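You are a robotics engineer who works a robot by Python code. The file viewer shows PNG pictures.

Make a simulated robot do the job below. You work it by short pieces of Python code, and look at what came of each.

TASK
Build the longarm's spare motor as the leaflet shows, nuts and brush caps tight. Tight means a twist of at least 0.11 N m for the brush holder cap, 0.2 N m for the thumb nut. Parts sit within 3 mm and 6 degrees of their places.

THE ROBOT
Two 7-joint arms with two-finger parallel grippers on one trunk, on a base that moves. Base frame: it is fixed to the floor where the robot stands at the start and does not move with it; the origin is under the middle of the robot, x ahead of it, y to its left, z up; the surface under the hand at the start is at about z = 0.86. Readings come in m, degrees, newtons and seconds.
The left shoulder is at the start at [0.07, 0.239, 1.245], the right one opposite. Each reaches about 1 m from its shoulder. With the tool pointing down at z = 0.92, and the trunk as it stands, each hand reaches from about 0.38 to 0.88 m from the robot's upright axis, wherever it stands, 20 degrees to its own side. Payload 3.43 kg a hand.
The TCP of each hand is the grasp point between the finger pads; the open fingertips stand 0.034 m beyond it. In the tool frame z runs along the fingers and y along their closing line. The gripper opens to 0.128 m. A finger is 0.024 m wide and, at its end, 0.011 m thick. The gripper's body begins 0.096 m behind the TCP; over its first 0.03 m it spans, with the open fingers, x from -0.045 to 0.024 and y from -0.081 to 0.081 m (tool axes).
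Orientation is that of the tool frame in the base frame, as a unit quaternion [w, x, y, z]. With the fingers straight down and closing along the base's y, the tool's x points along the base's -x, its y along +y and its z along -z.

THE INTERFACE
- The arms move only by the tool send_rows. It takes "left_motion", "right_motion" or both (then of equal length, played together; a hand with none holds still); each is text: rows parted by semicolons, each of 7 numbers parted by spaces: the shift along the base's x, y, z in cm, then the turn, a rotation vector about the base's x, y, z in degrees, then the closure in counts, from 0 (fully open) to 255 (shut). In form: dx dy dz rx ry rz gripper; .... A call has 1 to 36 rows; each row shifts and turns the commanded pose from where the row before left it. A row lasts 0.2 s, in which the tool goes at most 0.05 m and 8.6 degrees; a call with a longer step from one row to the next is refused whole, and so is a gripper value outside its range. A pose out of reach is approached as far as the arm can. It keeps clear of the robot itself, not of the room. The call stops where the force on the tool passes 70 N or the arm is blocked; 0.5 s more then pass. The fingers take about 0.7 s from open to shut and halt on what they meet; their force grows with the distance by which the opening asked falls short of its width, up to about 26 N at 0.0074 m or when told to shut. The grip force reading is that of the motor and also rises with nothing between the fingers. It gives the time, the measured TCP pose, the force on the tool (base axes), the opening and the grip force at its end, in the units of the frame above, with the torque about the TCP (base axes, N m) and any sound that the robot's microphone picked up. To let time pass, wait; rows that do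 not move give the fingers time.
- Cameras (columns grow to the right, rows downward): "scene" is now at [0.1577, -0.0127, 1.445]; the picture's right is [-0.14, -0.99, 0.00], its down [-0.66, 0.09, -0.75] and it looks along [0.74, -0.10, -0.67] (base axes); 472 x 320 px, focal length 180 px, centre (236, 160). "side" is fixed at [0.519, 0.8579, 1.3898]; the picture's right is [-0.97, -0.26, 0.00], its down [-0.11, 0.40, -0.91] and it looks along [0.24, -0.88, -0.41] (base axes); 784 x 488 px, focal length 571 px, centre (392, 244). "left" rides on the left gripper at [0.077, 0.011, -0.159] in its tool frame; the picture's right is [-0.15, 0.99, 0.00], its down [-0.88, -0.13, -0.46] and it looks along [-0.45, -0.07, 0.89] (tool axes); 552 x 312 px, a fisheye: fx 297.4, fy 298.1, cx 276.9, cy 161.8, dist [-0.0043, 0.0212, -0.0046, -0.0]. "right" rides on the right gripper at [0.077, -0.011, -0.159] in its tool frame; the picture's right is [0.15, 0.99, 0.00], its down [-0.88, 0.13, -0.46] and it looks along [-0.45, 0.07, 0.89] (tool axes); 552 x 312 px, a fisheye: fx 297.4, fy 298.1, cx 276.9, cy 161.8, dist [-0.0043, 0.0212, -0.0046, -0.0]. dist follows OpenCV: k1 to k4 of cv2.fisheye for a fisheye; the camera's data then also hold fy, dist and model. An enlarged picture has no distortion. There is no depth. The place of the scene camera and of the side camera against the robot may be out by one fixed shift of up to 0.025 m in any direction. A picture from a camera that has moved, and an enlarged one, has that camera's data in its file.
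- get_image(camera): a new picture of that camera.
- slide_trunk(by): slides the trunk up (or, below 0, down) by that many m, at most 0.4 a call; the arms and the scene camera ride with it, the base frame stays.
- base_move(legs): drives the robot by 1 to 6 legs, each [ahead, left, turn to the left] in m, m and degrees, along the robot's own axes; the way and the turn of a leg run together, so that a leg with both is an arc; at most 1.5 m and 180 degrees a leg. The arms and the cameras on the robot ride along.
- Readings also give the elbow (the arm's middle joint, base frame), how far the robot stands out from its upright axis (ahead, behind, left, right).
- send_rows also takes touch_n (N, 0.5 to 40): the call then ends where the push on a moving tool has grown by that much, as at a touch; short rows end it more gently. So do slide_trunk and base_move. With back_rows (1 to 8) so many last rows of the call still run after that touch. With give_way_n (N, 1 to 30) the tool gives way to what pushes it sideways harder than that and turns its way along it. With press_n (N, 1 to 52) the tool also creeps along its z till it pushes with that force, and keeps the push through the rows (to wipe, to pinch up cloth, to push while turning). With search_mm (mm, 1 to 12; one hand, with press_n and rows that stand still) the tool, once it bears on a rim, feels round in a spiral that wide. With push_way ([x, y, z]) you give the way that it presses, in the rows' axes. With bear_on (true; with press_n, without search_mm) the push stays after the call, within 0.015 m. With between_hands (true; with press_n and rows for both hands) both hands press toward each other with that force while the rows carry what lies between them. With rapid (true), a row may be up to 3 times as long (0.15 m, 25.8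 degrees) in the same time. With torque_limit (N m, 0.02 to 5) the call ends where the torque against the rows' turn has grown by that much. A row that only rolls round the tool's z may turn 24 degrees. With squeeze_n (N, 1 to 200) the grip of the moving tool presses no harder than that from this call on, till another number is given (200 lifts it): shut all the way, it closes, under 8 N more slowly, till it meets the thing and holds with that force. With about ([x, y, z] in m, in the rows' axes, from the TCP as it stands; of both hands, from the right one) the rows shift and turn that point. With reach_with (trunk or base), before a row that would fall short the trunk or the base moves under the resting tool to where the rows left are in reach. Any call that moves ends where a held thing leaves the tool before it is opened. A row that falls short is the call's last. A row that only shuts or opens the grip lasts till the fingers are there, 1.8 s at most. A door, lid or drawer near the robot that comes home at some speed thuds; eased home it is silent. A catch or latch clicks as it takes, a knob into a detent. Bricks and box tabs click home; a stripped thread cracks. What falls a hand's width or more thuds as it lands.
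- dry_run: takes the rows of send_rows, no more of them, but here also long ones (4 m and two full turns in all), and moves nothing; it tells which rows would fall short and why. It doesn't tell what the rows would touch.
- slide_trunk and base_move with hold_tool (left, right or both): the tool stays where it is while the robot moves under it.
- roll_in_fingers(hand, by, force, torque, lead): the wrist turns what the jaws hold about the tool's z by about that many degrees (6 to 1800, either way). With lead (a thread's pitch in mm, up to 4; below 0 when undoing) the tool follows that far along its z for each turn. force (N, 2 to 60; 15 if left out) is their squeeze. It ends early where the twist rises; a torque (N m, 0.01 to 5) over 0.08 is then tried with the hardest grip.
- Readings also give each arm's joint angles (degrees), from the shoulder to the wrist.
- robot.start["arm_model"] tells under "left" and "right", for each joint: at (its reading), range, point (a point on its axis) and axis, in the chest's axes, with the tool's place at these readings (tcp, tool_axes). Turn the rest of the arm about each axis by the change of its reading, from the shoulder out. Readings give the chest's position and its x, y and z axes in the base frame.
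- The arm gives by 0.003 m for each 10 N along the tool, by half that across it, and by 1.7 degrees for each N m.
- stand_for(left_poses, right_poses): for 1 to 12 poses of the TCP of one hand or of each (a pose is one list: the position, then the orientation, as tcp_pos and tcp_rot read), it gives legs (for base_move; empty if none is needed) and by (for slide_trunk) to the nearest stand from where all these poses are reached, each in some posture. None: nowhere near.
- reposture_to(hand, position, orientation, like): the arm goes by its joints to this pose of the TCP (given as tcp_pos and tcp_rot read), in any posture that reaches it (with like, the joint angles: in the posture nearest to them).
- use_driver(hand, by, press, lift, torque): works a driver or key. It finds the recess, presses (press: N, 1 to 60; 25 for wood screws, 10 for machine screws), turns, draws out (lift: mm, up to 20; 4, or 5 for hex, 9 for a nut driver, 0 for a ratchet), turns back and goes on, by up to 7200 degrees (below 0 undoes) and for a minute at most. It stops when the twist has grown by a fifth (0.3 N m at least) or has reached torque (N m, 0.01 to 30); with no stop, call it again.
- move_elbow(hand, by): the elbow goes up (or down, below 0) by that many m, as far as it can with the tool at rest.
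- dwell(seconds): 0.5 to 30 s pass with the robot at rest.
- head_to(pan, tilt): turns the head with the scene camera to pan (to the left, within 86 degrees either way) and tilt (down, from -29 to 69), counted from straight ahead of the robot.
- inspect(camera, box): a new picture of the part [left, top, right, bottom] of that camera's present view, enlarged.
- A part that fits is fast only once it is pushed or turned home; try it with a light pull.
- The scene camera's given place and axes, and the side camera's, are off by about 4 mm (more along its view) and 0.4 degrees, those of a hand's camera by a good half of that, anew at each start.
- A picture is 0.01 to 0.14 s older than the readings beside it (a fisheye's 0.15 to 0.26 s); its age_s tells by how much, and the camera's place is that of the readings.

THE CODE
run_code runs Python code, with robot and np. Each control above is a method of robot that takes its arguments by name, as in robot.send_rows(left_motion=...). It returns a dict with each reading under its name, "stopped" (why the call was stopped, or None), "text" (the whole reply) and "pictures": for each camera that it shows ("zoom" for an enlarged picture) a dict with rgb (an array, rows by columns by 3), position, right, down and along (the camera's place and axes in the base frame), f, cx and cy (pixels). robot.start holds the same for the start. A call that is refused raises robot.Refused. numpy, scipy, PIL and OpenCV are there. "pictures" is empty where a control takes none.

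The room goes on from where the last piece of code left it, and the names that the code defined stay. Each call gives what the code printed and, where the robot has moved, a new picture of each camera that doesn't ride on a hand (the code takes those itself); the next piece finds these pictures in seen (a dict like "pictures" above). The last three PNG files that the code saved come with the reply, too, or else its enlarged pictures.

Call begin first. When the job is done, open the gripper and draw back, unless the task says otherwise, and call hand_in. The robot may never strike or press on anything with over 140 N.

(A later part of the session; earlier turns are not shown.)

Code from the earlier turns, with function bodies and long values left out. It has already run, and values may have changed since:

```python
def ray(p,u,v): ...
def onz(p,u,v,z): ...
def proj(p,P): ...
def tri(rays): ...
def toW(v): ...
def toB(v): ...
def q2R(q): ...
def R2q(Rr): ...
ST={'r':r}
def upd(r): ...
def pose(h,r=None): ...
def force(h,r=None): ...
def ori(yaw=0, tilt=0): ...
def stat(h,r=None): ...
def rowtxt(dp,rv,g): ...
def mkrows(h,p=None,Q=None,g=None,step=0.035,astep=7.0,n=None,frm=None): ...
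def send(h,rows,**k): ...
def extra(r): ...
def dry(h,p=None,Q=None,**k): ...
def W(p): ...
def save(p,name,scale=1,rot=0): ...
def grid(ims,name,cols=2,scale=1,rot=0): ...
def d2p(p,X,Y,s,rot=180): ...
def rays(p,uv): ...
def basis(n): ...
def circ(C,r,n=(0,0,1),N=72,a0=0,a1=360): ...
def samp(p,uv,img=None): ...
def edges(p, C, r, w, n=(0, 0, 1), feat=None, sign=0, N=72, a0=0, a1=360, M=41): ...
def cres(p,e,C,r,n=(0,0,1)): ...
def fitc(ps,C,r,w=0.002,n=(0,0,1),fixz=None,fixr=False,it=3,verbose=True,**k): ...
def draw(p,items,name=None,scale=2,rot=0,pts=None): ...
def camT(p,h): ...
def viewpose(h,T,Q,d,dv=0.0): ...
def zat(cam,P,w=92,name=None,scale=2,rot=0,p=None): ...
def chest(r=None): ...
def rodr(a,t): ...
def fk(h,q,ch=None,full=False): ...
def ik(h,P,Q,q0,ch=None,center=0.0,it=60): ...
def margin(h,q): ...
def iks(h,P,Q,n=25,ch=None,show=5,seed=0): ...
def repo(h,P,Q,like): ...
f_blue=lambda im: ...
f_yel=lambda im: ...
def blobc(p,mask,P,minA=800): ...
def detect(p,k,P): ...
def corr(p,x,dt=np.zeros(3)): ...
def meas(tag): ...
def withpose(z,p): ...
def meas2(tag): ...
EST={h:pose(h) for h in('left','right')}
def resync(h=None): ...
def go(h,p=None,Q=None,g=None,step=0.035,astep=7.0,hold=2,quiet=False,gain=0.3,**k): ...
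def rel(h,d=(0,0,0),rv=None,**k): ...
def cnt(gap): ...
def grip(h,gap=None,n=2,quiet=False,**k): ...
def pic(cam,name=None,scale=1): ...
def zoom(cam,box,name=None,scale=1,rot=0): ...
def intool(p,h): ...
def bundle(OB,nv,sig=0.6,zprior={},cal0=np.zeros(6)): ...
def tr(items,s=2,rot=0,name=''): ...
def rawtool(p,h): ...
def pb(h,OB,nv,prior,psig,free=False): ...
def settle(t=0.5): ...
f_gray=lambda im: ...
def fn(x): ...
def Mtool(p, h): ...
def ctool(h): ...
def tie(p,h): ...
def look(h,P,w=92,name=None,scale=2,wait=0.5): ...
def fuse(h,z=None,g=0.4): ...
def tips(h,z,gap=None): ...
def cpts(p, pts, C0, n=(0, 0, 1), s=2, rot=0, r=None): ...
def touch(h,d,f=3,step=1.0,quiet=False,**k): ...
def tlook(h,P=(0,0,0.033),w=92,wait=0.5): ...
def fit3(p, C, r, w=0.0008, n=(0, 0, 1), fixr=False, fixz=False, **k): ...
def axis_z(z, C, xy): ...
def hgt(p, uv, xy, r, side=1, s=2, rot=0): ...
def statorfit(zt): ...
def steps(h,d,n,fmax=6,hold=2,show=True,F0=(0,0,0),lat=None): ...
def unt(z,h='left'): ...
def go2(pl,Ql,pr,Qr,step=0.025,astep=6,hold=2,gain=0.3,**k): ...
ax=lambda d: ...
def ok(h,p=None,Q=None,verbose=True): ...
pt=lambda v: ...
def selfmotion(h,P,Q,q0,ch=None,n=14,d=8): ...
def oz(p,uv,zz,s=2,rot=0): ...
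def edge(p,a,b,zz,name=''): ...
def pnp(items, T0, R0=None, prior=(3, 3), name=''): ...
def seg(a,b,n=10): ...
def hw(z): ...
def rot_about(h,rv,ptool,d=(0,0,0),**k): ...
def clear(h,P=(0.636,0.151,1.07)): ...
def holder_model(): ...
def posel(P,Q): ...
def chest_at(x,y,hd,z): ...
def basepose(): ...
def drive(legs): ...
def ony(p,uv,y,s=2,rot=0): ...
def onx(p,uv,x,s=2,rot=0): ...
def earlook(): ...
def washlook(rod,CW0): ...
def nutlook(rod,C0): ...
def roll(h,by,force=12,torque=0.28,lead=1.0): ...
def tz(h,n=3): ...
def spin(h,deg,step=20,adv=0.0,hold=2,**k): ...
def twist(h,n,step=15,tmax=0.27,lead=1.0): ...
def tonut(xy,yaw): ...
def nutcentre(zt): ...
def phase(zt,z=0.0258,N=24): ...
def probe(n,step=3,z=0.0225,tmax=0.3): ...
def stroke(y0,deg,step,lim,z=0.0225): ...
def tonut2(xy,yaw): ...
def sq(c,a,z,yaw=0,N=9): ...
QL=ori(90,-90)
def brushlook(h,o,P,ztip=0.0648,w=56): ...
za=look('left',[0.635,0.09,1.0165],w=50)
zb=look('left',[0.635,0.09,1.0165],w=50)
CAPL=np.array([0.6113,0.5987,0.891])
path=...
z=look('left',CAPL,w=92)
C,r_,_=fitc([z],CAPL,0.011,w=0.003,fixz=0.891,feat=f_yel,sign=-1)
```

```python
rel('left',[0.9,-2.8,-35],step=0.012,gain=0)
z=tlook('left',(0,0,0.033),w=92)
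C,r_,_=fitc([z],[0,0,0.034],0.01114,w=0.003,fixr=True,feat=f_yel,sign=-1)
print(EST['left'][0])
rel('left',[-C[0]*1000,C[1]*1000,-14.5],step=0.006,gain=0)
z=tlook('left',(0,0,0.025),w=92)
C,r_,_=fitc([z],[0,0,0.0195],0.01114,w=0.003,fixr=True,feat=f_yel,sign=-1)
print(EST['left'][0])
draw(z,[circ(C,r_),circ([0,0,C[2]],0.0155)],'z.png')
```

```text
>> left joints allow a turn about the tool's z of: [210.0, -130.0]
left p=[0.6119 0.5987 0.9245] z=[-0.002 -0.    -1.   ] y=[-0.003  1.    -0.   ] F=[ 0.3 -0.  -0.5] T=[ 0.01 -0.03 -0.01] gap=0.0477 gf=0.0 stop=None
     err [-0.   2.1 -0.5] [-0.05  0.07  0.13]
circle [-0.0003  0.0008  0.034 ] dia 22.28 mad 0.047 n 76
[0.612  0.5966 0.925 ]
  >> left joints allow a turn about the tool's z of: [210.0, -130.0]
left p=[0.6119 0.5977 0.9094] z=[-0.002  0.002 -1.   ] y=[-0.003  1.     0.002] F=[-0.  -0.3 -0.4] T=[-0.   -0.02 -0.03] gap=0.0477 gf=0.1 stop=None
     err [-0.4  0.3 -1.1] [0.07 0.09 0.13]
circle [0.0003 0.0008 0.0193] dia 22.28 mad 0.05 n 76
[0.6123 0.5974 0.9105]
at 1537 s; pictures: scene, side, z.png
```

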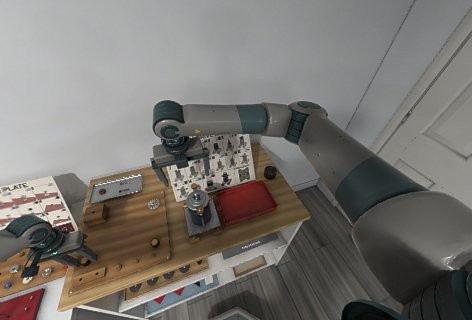

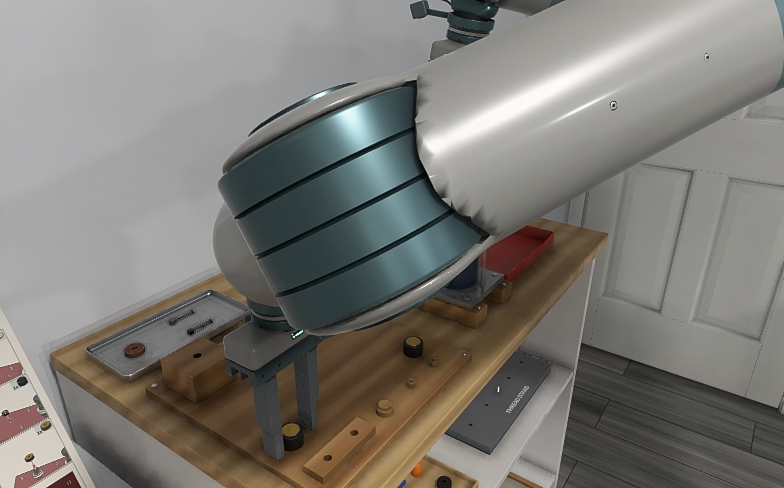

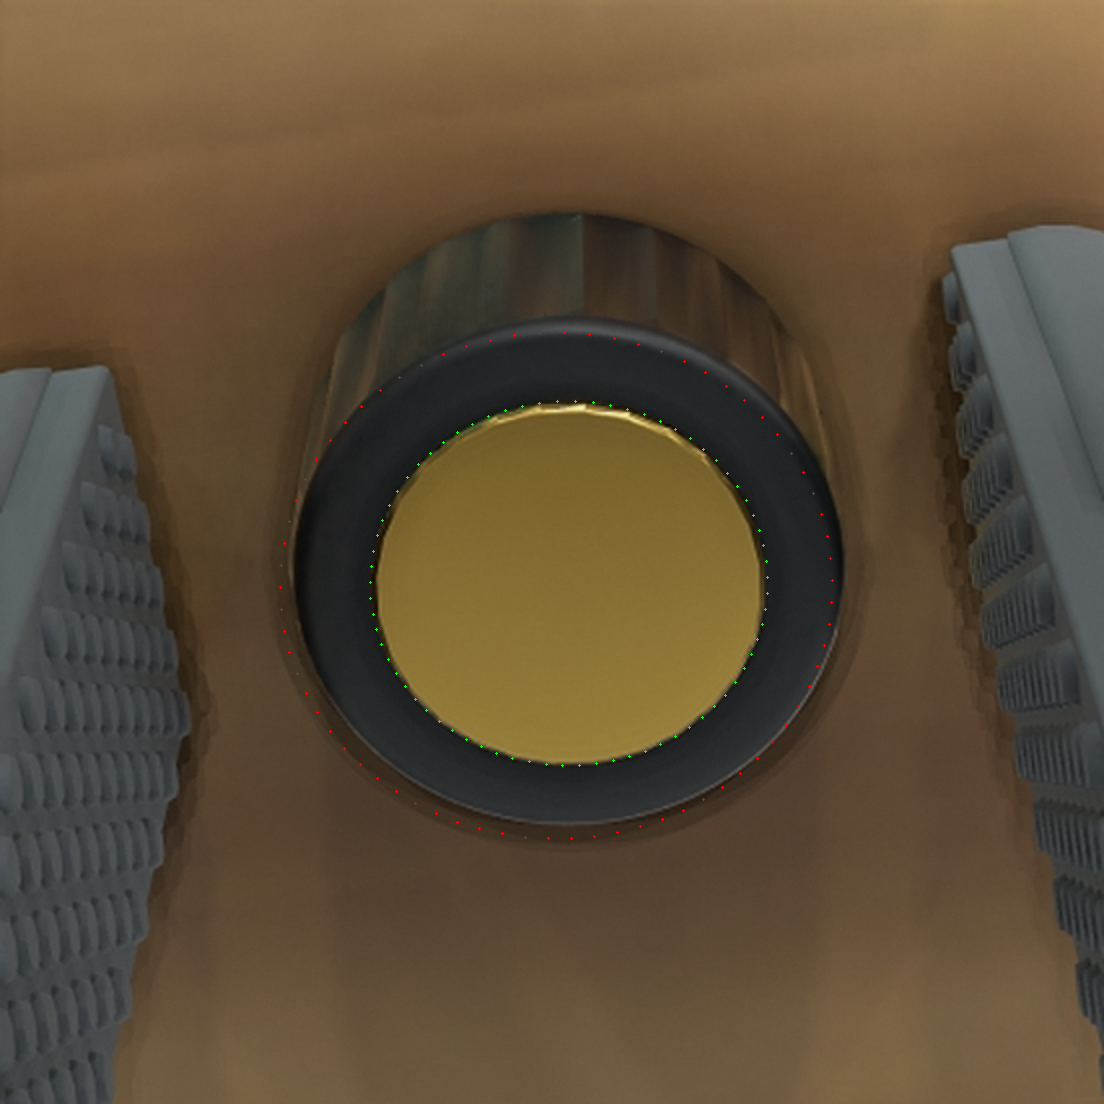

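```python
rel('left',[-0.3,0.5,0],gain=0,quiet=True)
grip('left',None,n=6,squeeze_n=15)
steps('left',[0,0,5],3,fmax=4)
rel('left',[0,0,30],step=0.01,gain=0)
z=tlook('left',(0,0,0.025),w=92)
C,r_,_=fitc([z],[0,0,0.0195],0.01114,w=0.003,fixr=True,feat=f_yel,sign=-1)
CAPT_L=C
draw(z,[circ(C,r_),circ([0,0,C[2]+0.019],0.0155)],'z.png')
```

```text
>> left joints allow a turn about the tool's z of: [210.0, -130.0]
left p=[0.6118 0.5983 0.91  ] z=[ 0.    -0.002 -1.   ] y=[ 0.001  1.    -0.002] F=[ 0.3 -0.2  0.4] T=[-0.03 -0.03  0.02] gap=0.0305 gf=15.7 stop=None
0 cmd [612.  597.9 915.5] meas [612.4 598.1 915.6] F [-0.4 -0.3 -0.2] T [-0.04  0.01  0.03]  
1 cmd [612.  597.9 920.5] meas [611.5 597.8 920.3] F [ 0.2 -0.1  0. ] T [ 0.01 -0.02  0.  ]  
2 cmd [612.  597.9 925.5] meas [612.5 598.8 925.3] F [ 0.  -0.1  0.3] T [-0.04  0.01  0.  ]  
  >> left joints allow a turn about the tool's z of: [210.0, -130.0]
left p=[0.6102 0.5994 0.9553] z=[-0.002 -0.    -1.   ] y=[ 0.001  1.    -0.   ] F=[-0.1  0.3 -0.6] T=[ 0.02  0.01 -0.02] gap=0.0305 gf=15.8 stop=None
     err [-1.8  1.5 -0.2] [-0.05  0.07 -0.09]
circle [ 0.0002 -0.0001  0.0198] dia 22.28 mad 0.05 n 76
at 1544 s; pictures: scene, side, z.png
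```

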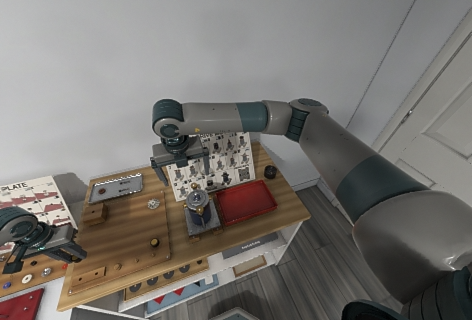

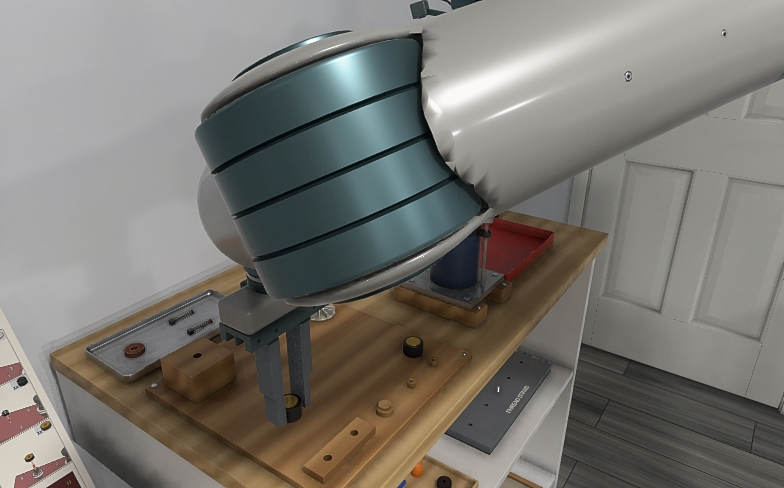

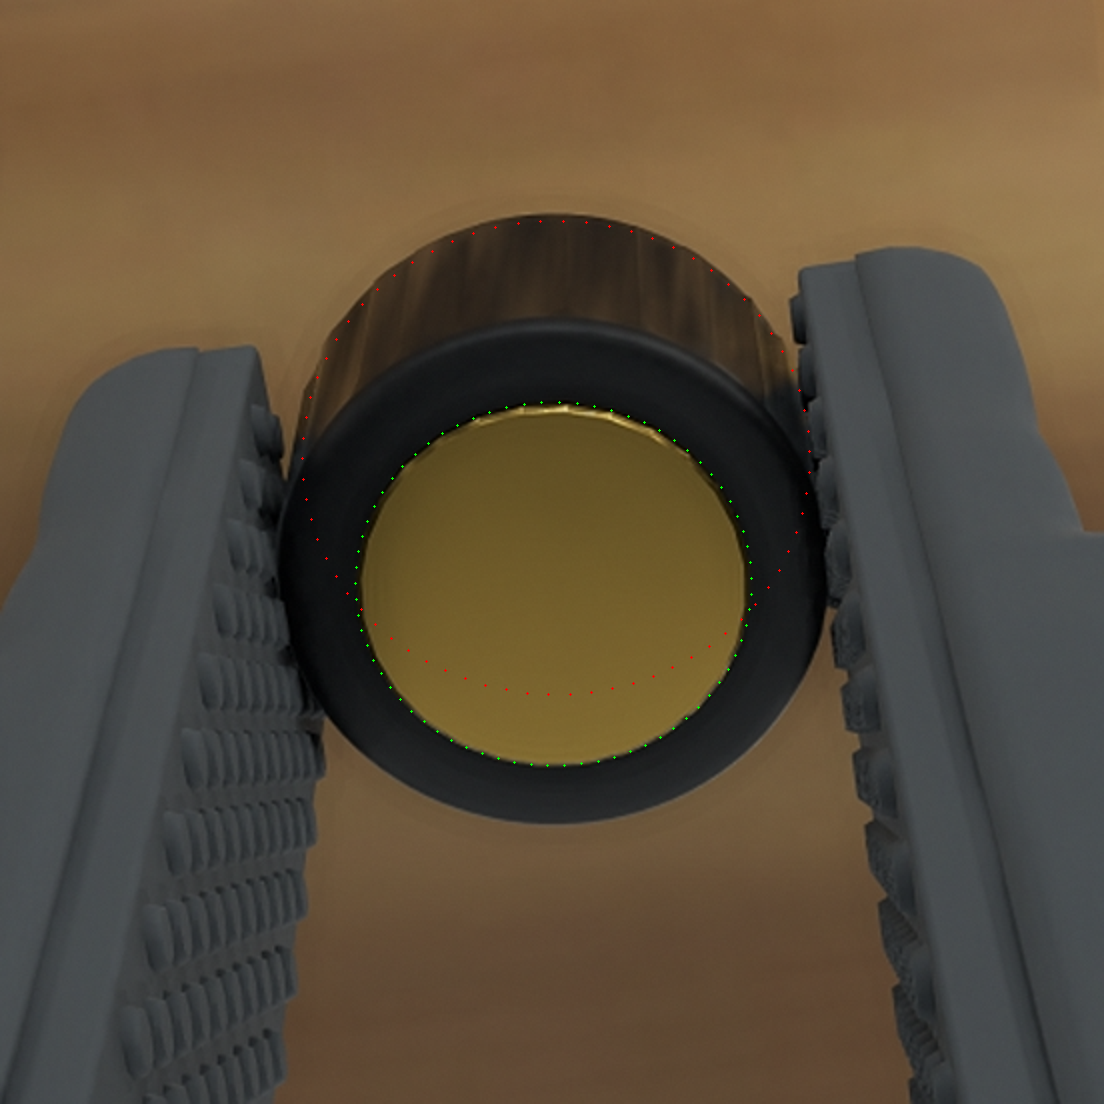

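```python
path=[([0.615,0.58,1.10],ori(0,0)),([0.62,0.47,1.14],ori(45,-15)),([0.63,0.42,1.10],ori(80,-50)),([0.636,0.36,1.05],ori(90,-80)),([0.635,0.31,1.0168],QL)]
for P,Q in path:
    if not ok('left',P,Q): print('not ok',P); break
    go('left',P,Q,quiet=True)
stat('left');print(ST['r']['left_joint angles'])
go('right',[0.655,0.165,1.15],ori(180,-10))
z=tlook('left',(0,0,0.07),w=92)
z2=look('right',[0.635,0.24,1.0165],w=100)
save(z,'z.png',2);save(z2,'z2.png',2)
```

```text
left p=[0.6362 0.3093 1.0165] z=[-0.004 -1.    -0.004] y=[-1.     0.004 -0.004] F=[ 0.1 -0.  -0.5] T=[-0.02 -0.02  0.04] gap=0.0305 gf=15.9 stop=None
[28.2, 36.0, -47.8, 73.9, 143.1, -65.3, 73.0]
  >> right joints allow a turn about the tool's z of: [100.0, -260.0]
right p=[0.6533 0.1666 1.1494] z=[ 0.173 -0.004 -0.985] y=[-0.002 -1.     0.004] F=[ 0.2  0.1 -0.2] T=[0.02 0.01 0.  ] gap=0.1279 gf=0.1 stop=None
     err [-1.7  1.6 -0.6] [-0.22  0.06 -0.13]
at 1555 s; pictures: scene, side, z.png, z2.png
```

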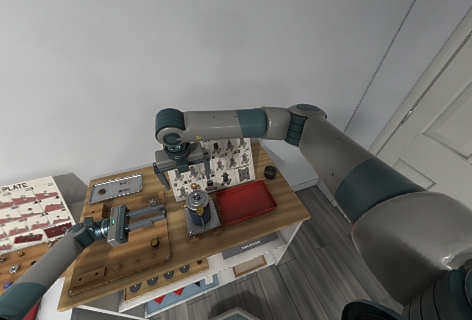

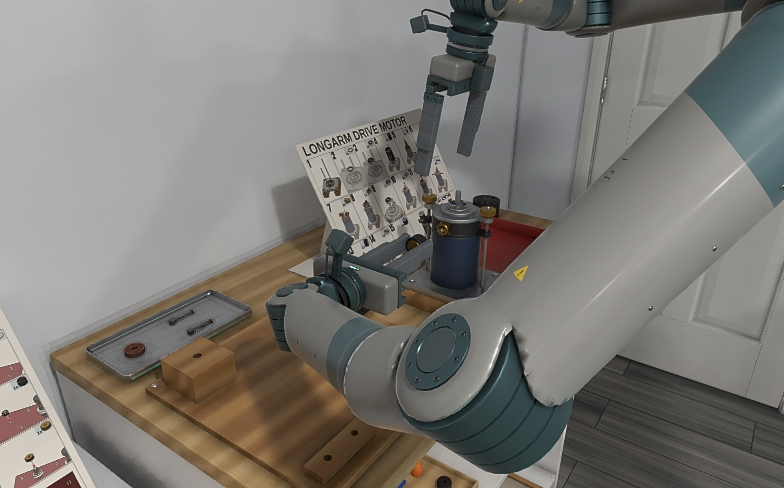

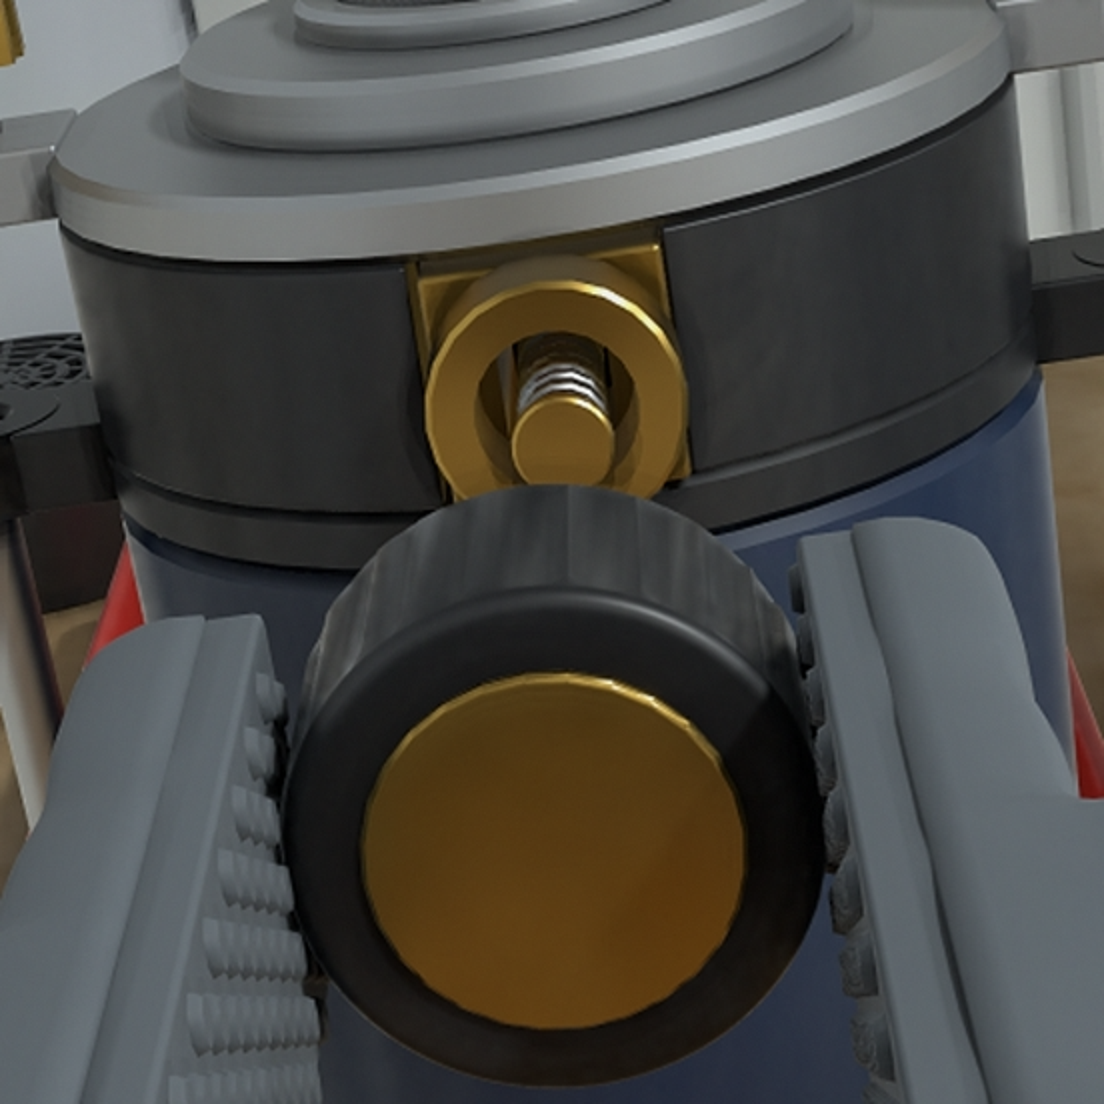

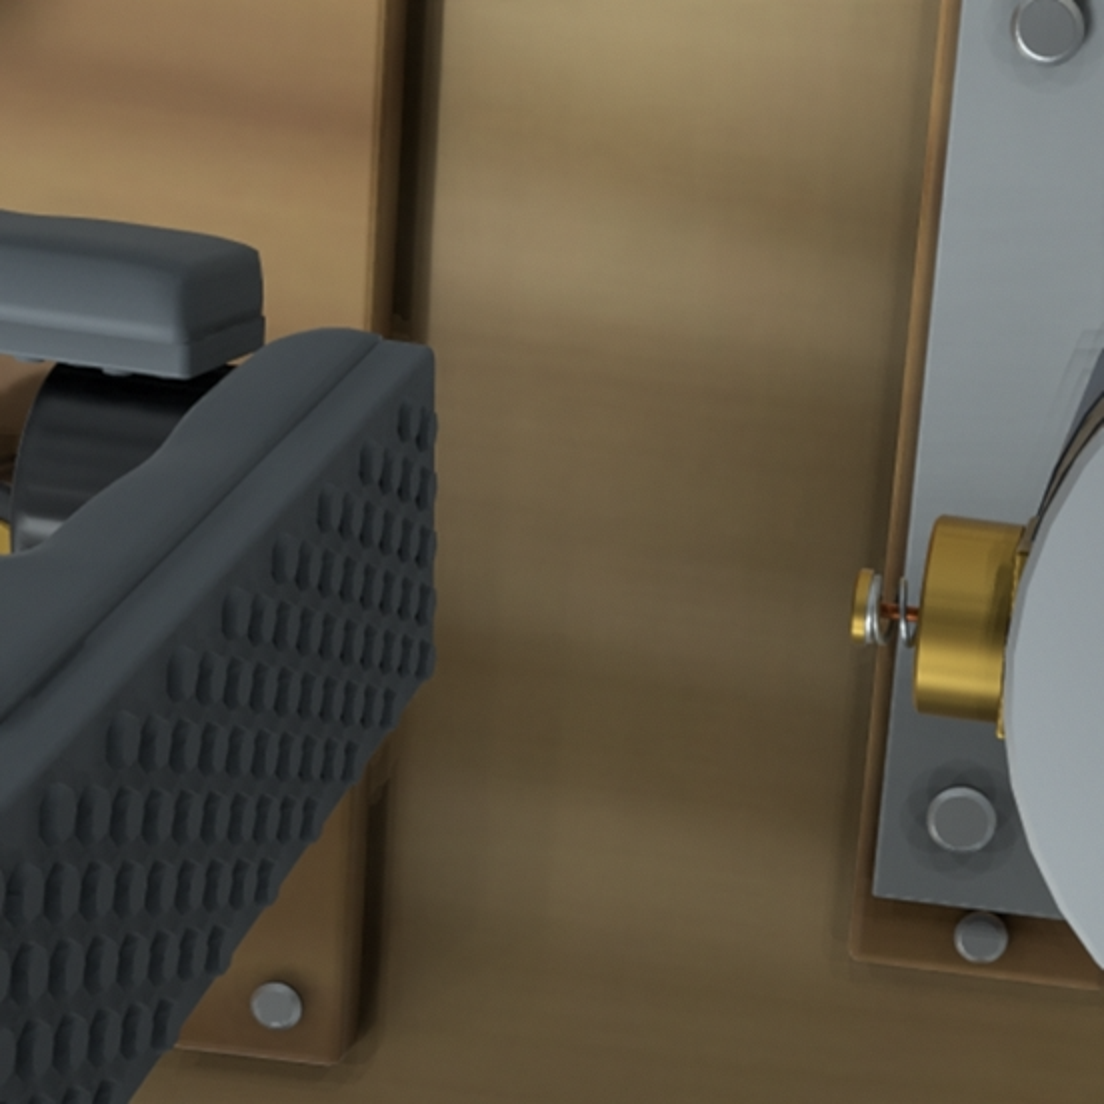

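```python
def cfit(p,pts,zz):
    P=np.array([oz(p,uv,zz) for uv in pts])
    A=np.c_[2*P[:,0],2*P[:,1],np.ones(len(P))]; s_=np.linalg.lstsq(A,(P[:,:2]**2).sum(1),rcond=None)[0]
    return s_[:2].round(4),round(2*np.sqrt(s_[2]+s_[0]**2+s_[1]**2),4)
print(cfit(z,[(426,415),(440,350),(490,298),(555,279),(620,295),(670,345),(688,405),(678,460),(440,470)],0.1045),EST['left'][0])
go('left',[0.635,0.2575,1.0168],QL,step=0.012)
go('right',[0.655,0.19,1.15],ori(180,-10),quiet=True)
z=tlook('left',(0,0,0.045),w=70)
z2=look('right',[0.635,0.215,1.0165],w=70)
draw(z,[circ([0,0,0.0525],0.0105),circ([0,0,0.0615],0.0105)],'z.png');save(z2,'z2.png',2)
```

```text
(array([0.0009, 0.0002]), np.float64(0.0208)) [0.6353 0.3098 1.0167]
  >> left joints allow a turn about the tool's z of: [260.0, -110.0]
left p=[0.6368 0.2559 1.0171] z=[ 0.    -1.    -0.004] y=[-1.    -0.    -0.004] F=[ 0.1 -0.5 -0.1] T=[ 0.03 -0.01  0.01] gap=0.0305 gf=14.6 stop=None
     err [ 1.8 -1.6  0.3] [ 0.22 -0.25  0.01]
at 1558 s; pictures: scene, side, z.png, z2.png
```

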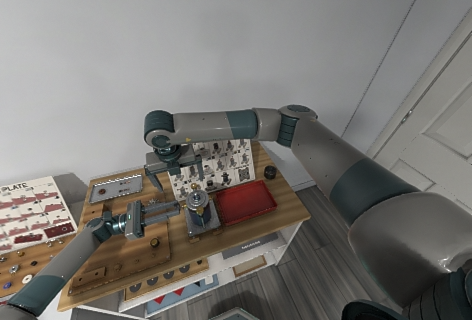

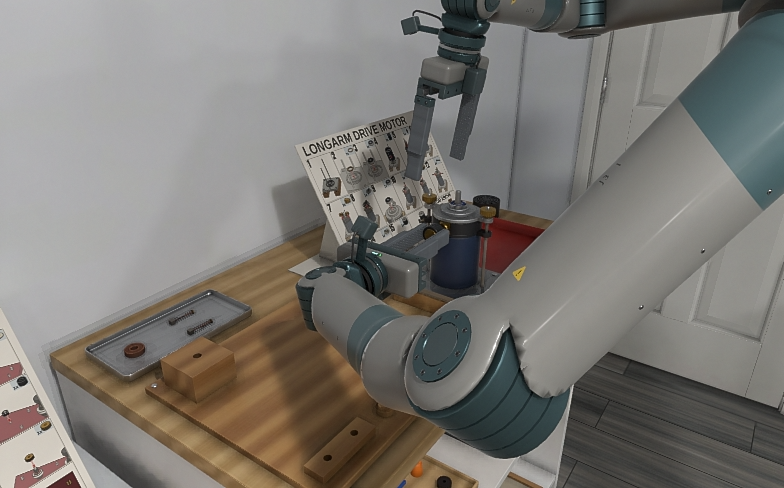

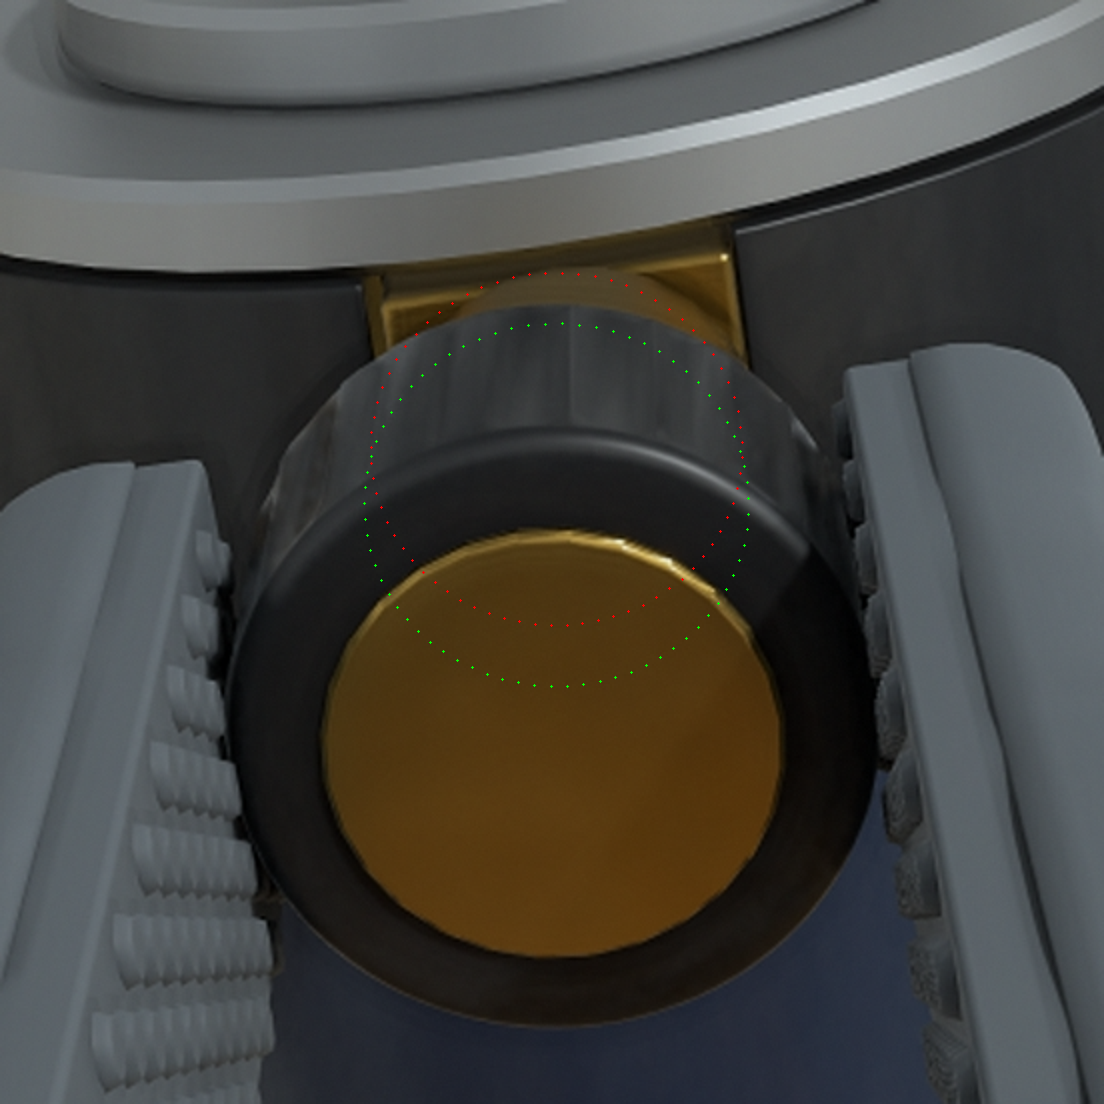

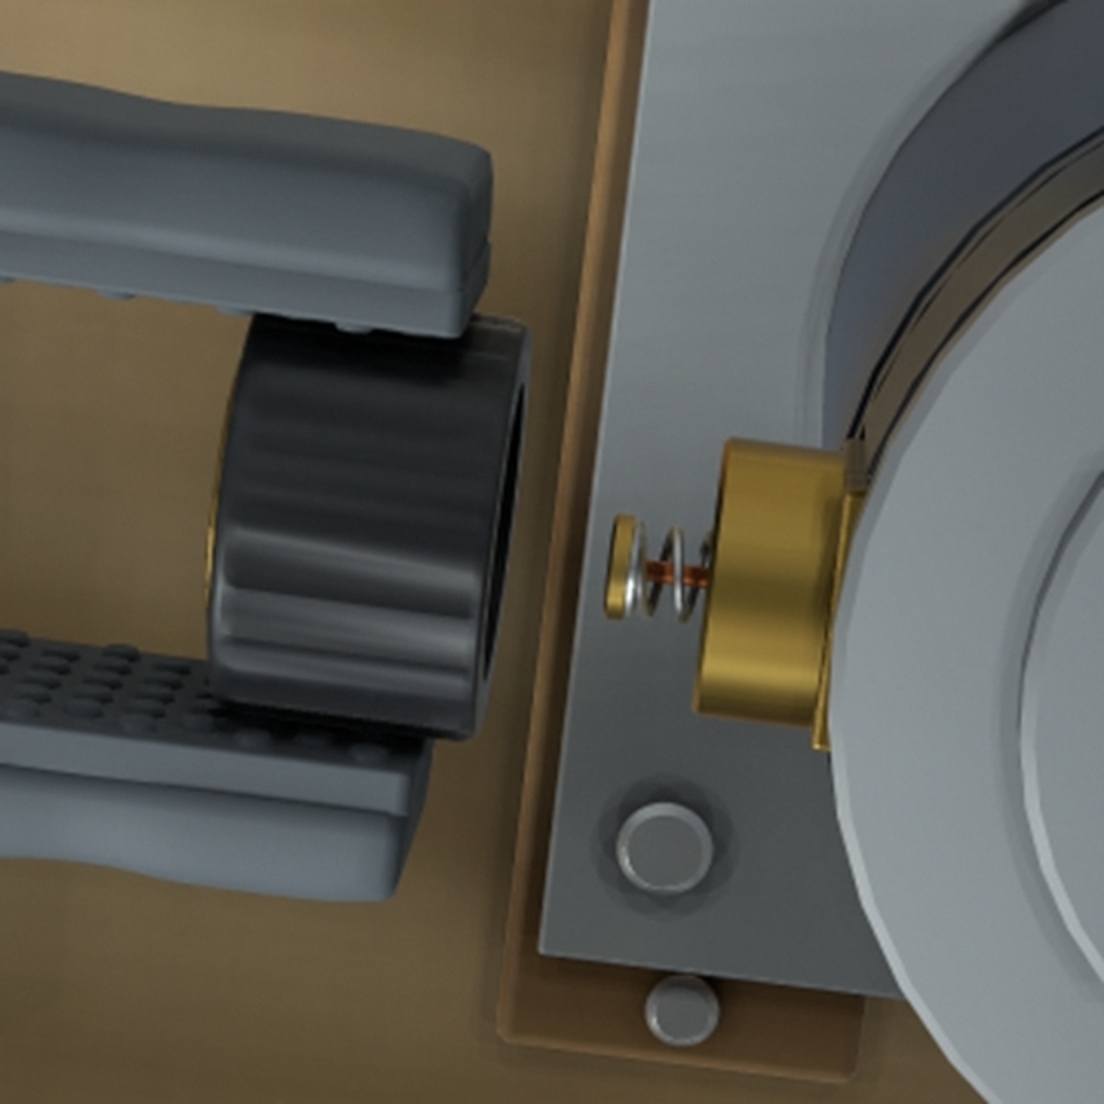

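```python
for uv in [(528,322),(475,738)]: print('cap',oz(z2,uv,1.0168).round(4))
for uv in [(728,438),(696,716)]: print('neck',oz(z2,uv,1.0168).round(4))
rel('left',[-1.5,-6,0],step=0.004,gain=0)
res=steps('left',[0,-2,0],3,fmax=2)
z=tlook('left',(0,0,0.045),w=70)
z2=look('right',[0.635,0.215,1.0165],w=60)
draw(z,[circ([0,0,0.042],0.0105),circ([0,0,0.051],0.0105)],'z.png');save(z2,'z2.png',2)
```

```text
cap [0.6527 0.2199 1.0168]
cap [0.6208 0.2204 1.0168]
neck [0.6462 0.2043 1.0168]
neck [0.6247 0.2041 1.0168]
  >> left joints allow a turn about the tool's z of: [260.0, -110.0]
left p=[0.6343 0.2504 1.0164] z=[-0.003 -1.    -0.002] y=[-1.     0.003 -0.002] F=[-0.4 -0.2 -0.3] T=[0.   0.   0.01] gap=0.0305 gf=15.8 stop=None
     err [ 0.3 -0.7 -0.5] [ 0.07 -0.02 -0.15]
0 cmd [ 634.   249.  1016.9] meas [ 635.1  249.4 1016.5] F [ 0.6 -0.3 -0.2] T [0.03 0.01 0.01]  
1 cmd [ 634.   247.  1016.9] meas [ 635.4  247.  1017.5] F [0.5 0.1 0.4] T [0.01 0.01 0.01]  
2 cmd [ 634.   245.  1016.9] meas [ 633.8  243.9 1018.2] F [-0.  -0.1  0. ] T [0.03 0.01 0.01]
at 1562 s; pictures: scene, side, z.png, z2.png
```

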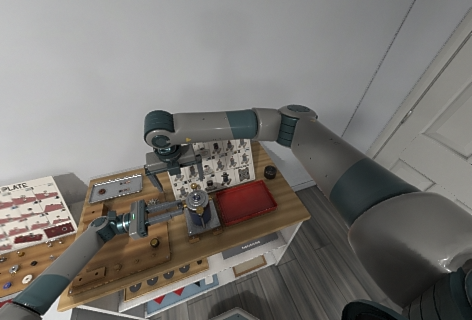

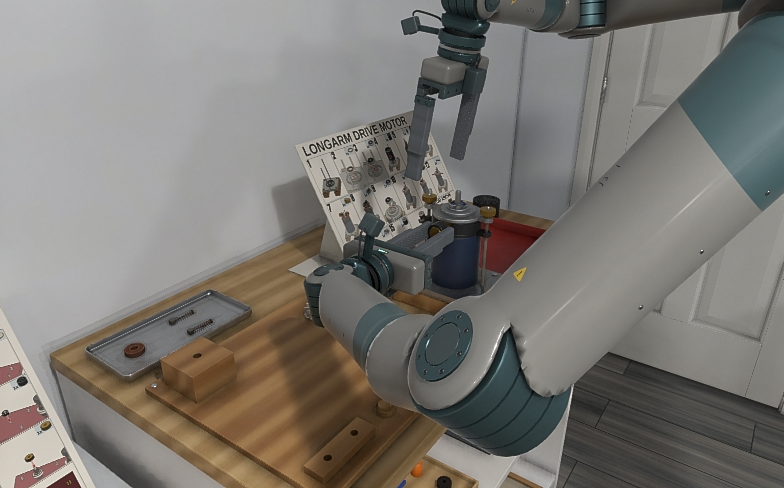

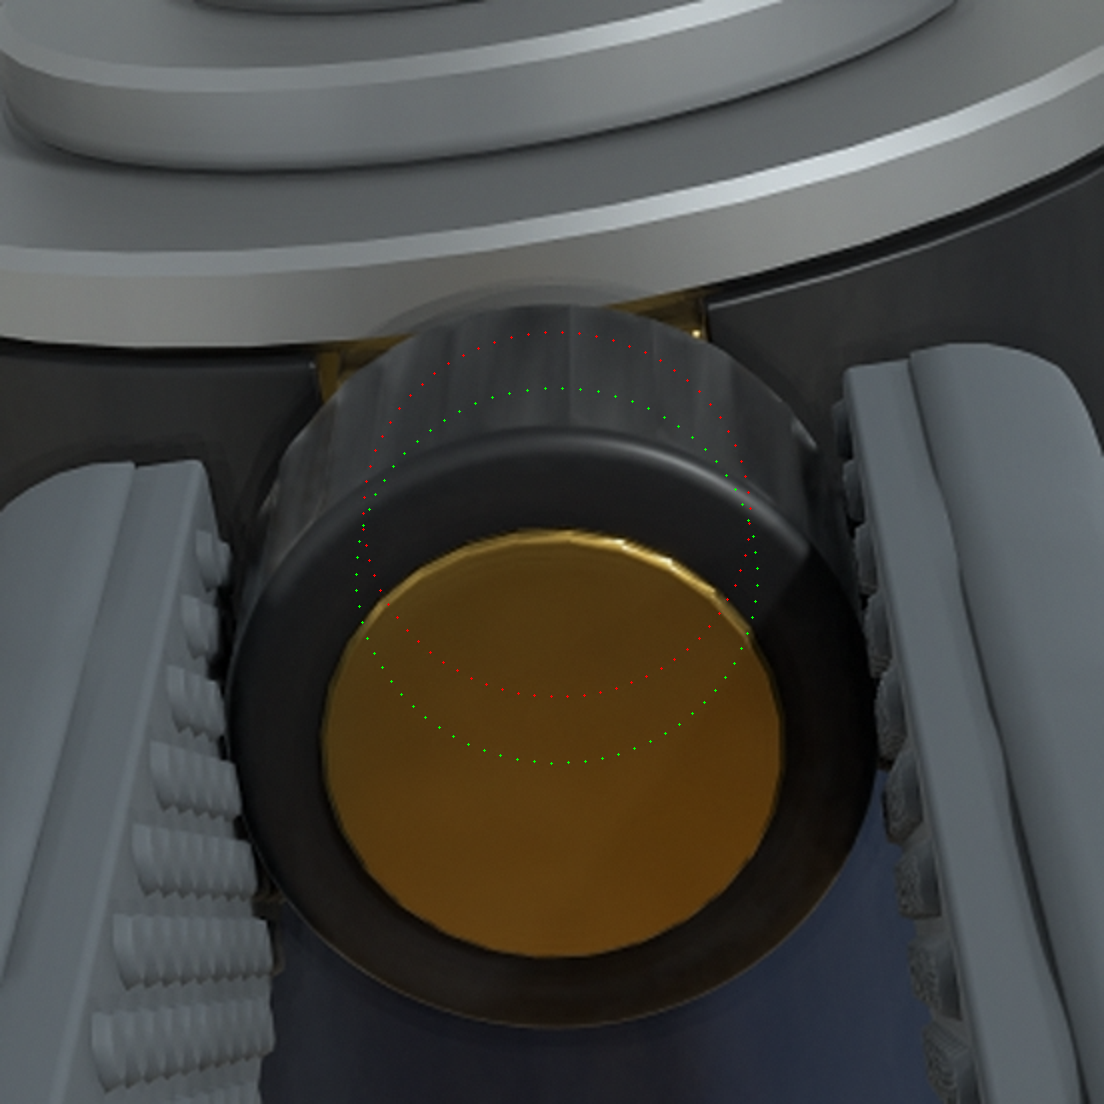

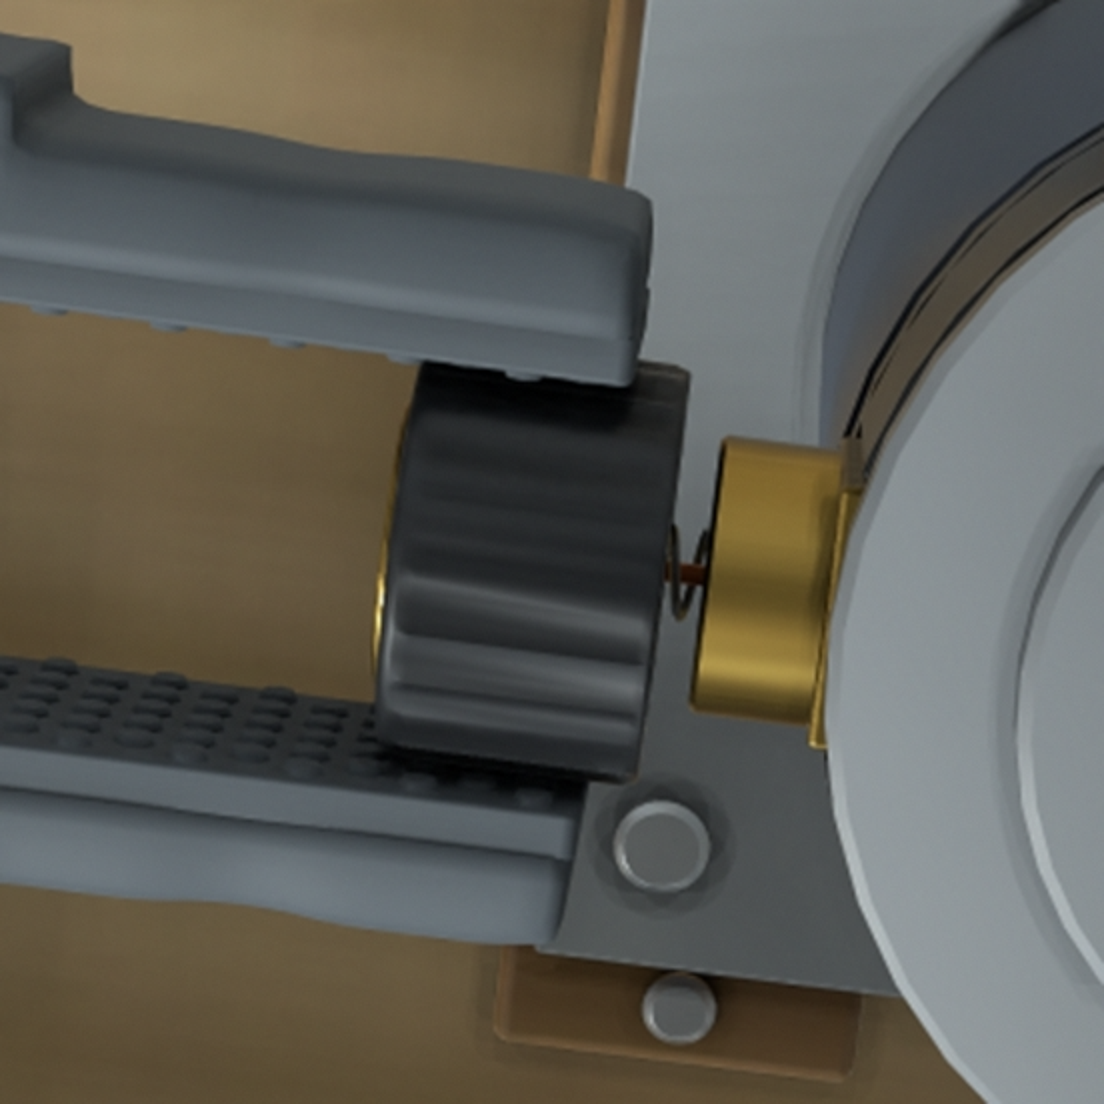

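```python
rel('left',[0.5,-1,0],gain=0,quiet=True)
res=steps('left',[0,-1,0],10,fmax=3.0)
z2=look('right',[0.635,0.215,1.0165],w=60)
save(z2,'z2.png',2)
```

```text
0 cmd [ 634.5  243.  1016.9] meas [ 635.1  242.4 1016. ] F [-0.  -0.4 -0. ] T [-0.02  0.02 -0.01]  
1 cmd [ 634.5  242.  1016.9] meas [ 635.4  242.7 1016.9] F [-0.1  0.1 -0.2] T [ 0.04 -0.01  0.01]  
2 cmd [ 634.5  241.  1016.9] meas [ 634.8  241.3 1014.7] F [-0.   0.6  0.4] T [-0.   -0.02 -0.01]  
3 cmd [ 634.5  240.  1016.9] meas [ 633.4  241.2 1016.1] F [ 0.8  0.1 -0.7] T [-0.01 -0.    0.06]  
4 cmd [ 634.5  239.  1016.9] meas [ 634.   239.  1015.4] F [ 0.5  0.4 -0.2] T [ 0.02 -0.02  0.03]  
5 cmd [ 634.5  238.  1016.9] meas [ 634.5  238.1 1016. ] F [ 1.3  0.9 -1.1] T [ 0.03 -0.03  0.06]  
6 cmd [ 634.5  237.  1016.9] meas [ 634.   239.  1014.4] F [ 0.3 -0.2 -0.7] T [-0.03  0.01  0.  ]  
7 cmd [ 634.5  236.  1016.9] meas [ 635.8  236.1 1016.2] F [ 2.   0.1 -0.9] T [0.03 0.   0.11]  
8 cmd [ 634.5  235.  1016.9] meas [ 635.1  235.3 1015.7] F [ 1.8  1.5 -0.3] T [ 0.02 -0.03  0.11]  
9 cmd [ 634.5  234.  1016.9] meas [ 635.   235.3 1015.7] F [ 2.7  2.7 -1.8] T [ 0.08 -0.01  0.14]
at 1571 s; pictures: scene, side, z2.png
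```

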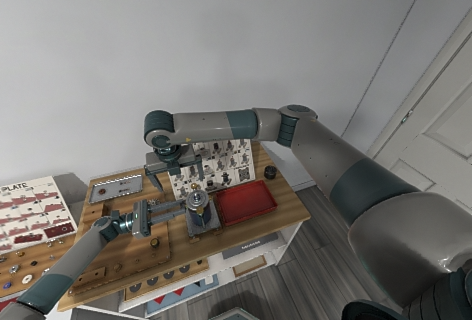

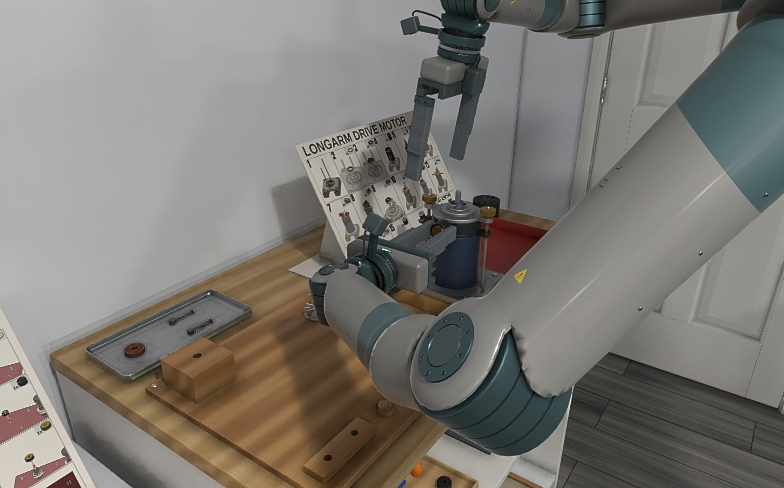

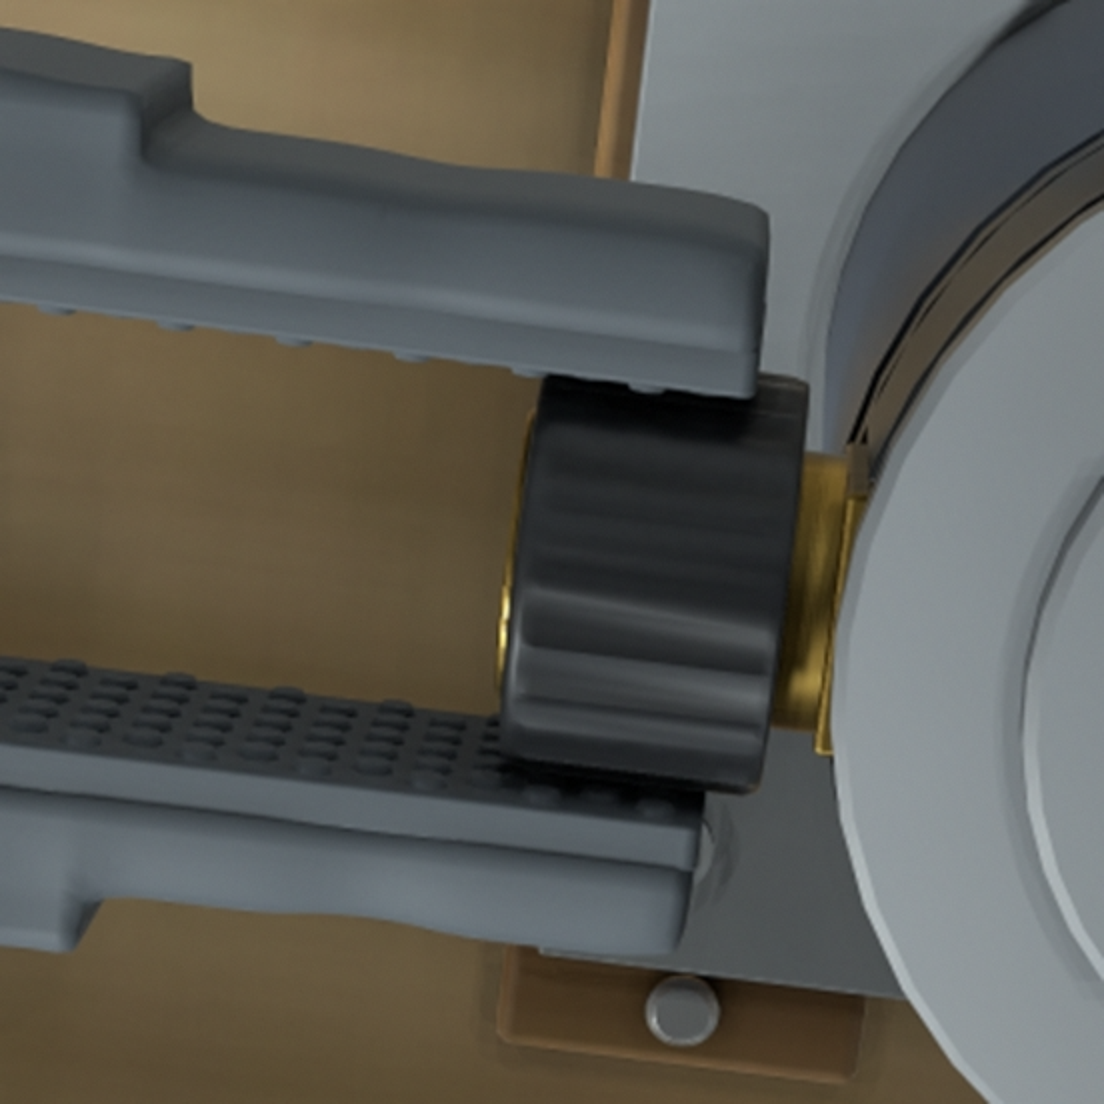

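```python
res=steps('left',[0.4,0,-0.3],1,fmax=8,hold=3)
res=steps('left',[0,-0.6,0],3,fmax=6,hold=3)
z2=look('right',[0.635,0.215,1.0165],w=60)
save(z2,'z2.png',2)
print(tz('left'))
```

```text
0 cmd [ 634.9  234.  1016.6] meas [ 635.1  235.3 1015.6] F [ 2.   2.8 -0.1] T [-0.05  0.03  0.13]  
0 cmd [ 634.9  233.4 1016.6] meas [ 635.2  235.3 1015.4] F [0.2 3.8 0.6] T [-0.01 -0.06  0.06]  
1 cmd [ 634.9  232.8 1016.6] meas [ 635.3  235.3 1015.3] F [-0.1  3.9  0.1] T [ 0.   -0.01  0.06]  
2 cmd [ 634.9  232.2 1016.6] meas [ 635.2  235.3 1015.5] F [-0.1  5.5 -0.6] T [0.01 0.04 0.07]  
0.006467917953723909
at 1576 s; pictures: scene, side, z2.png
```

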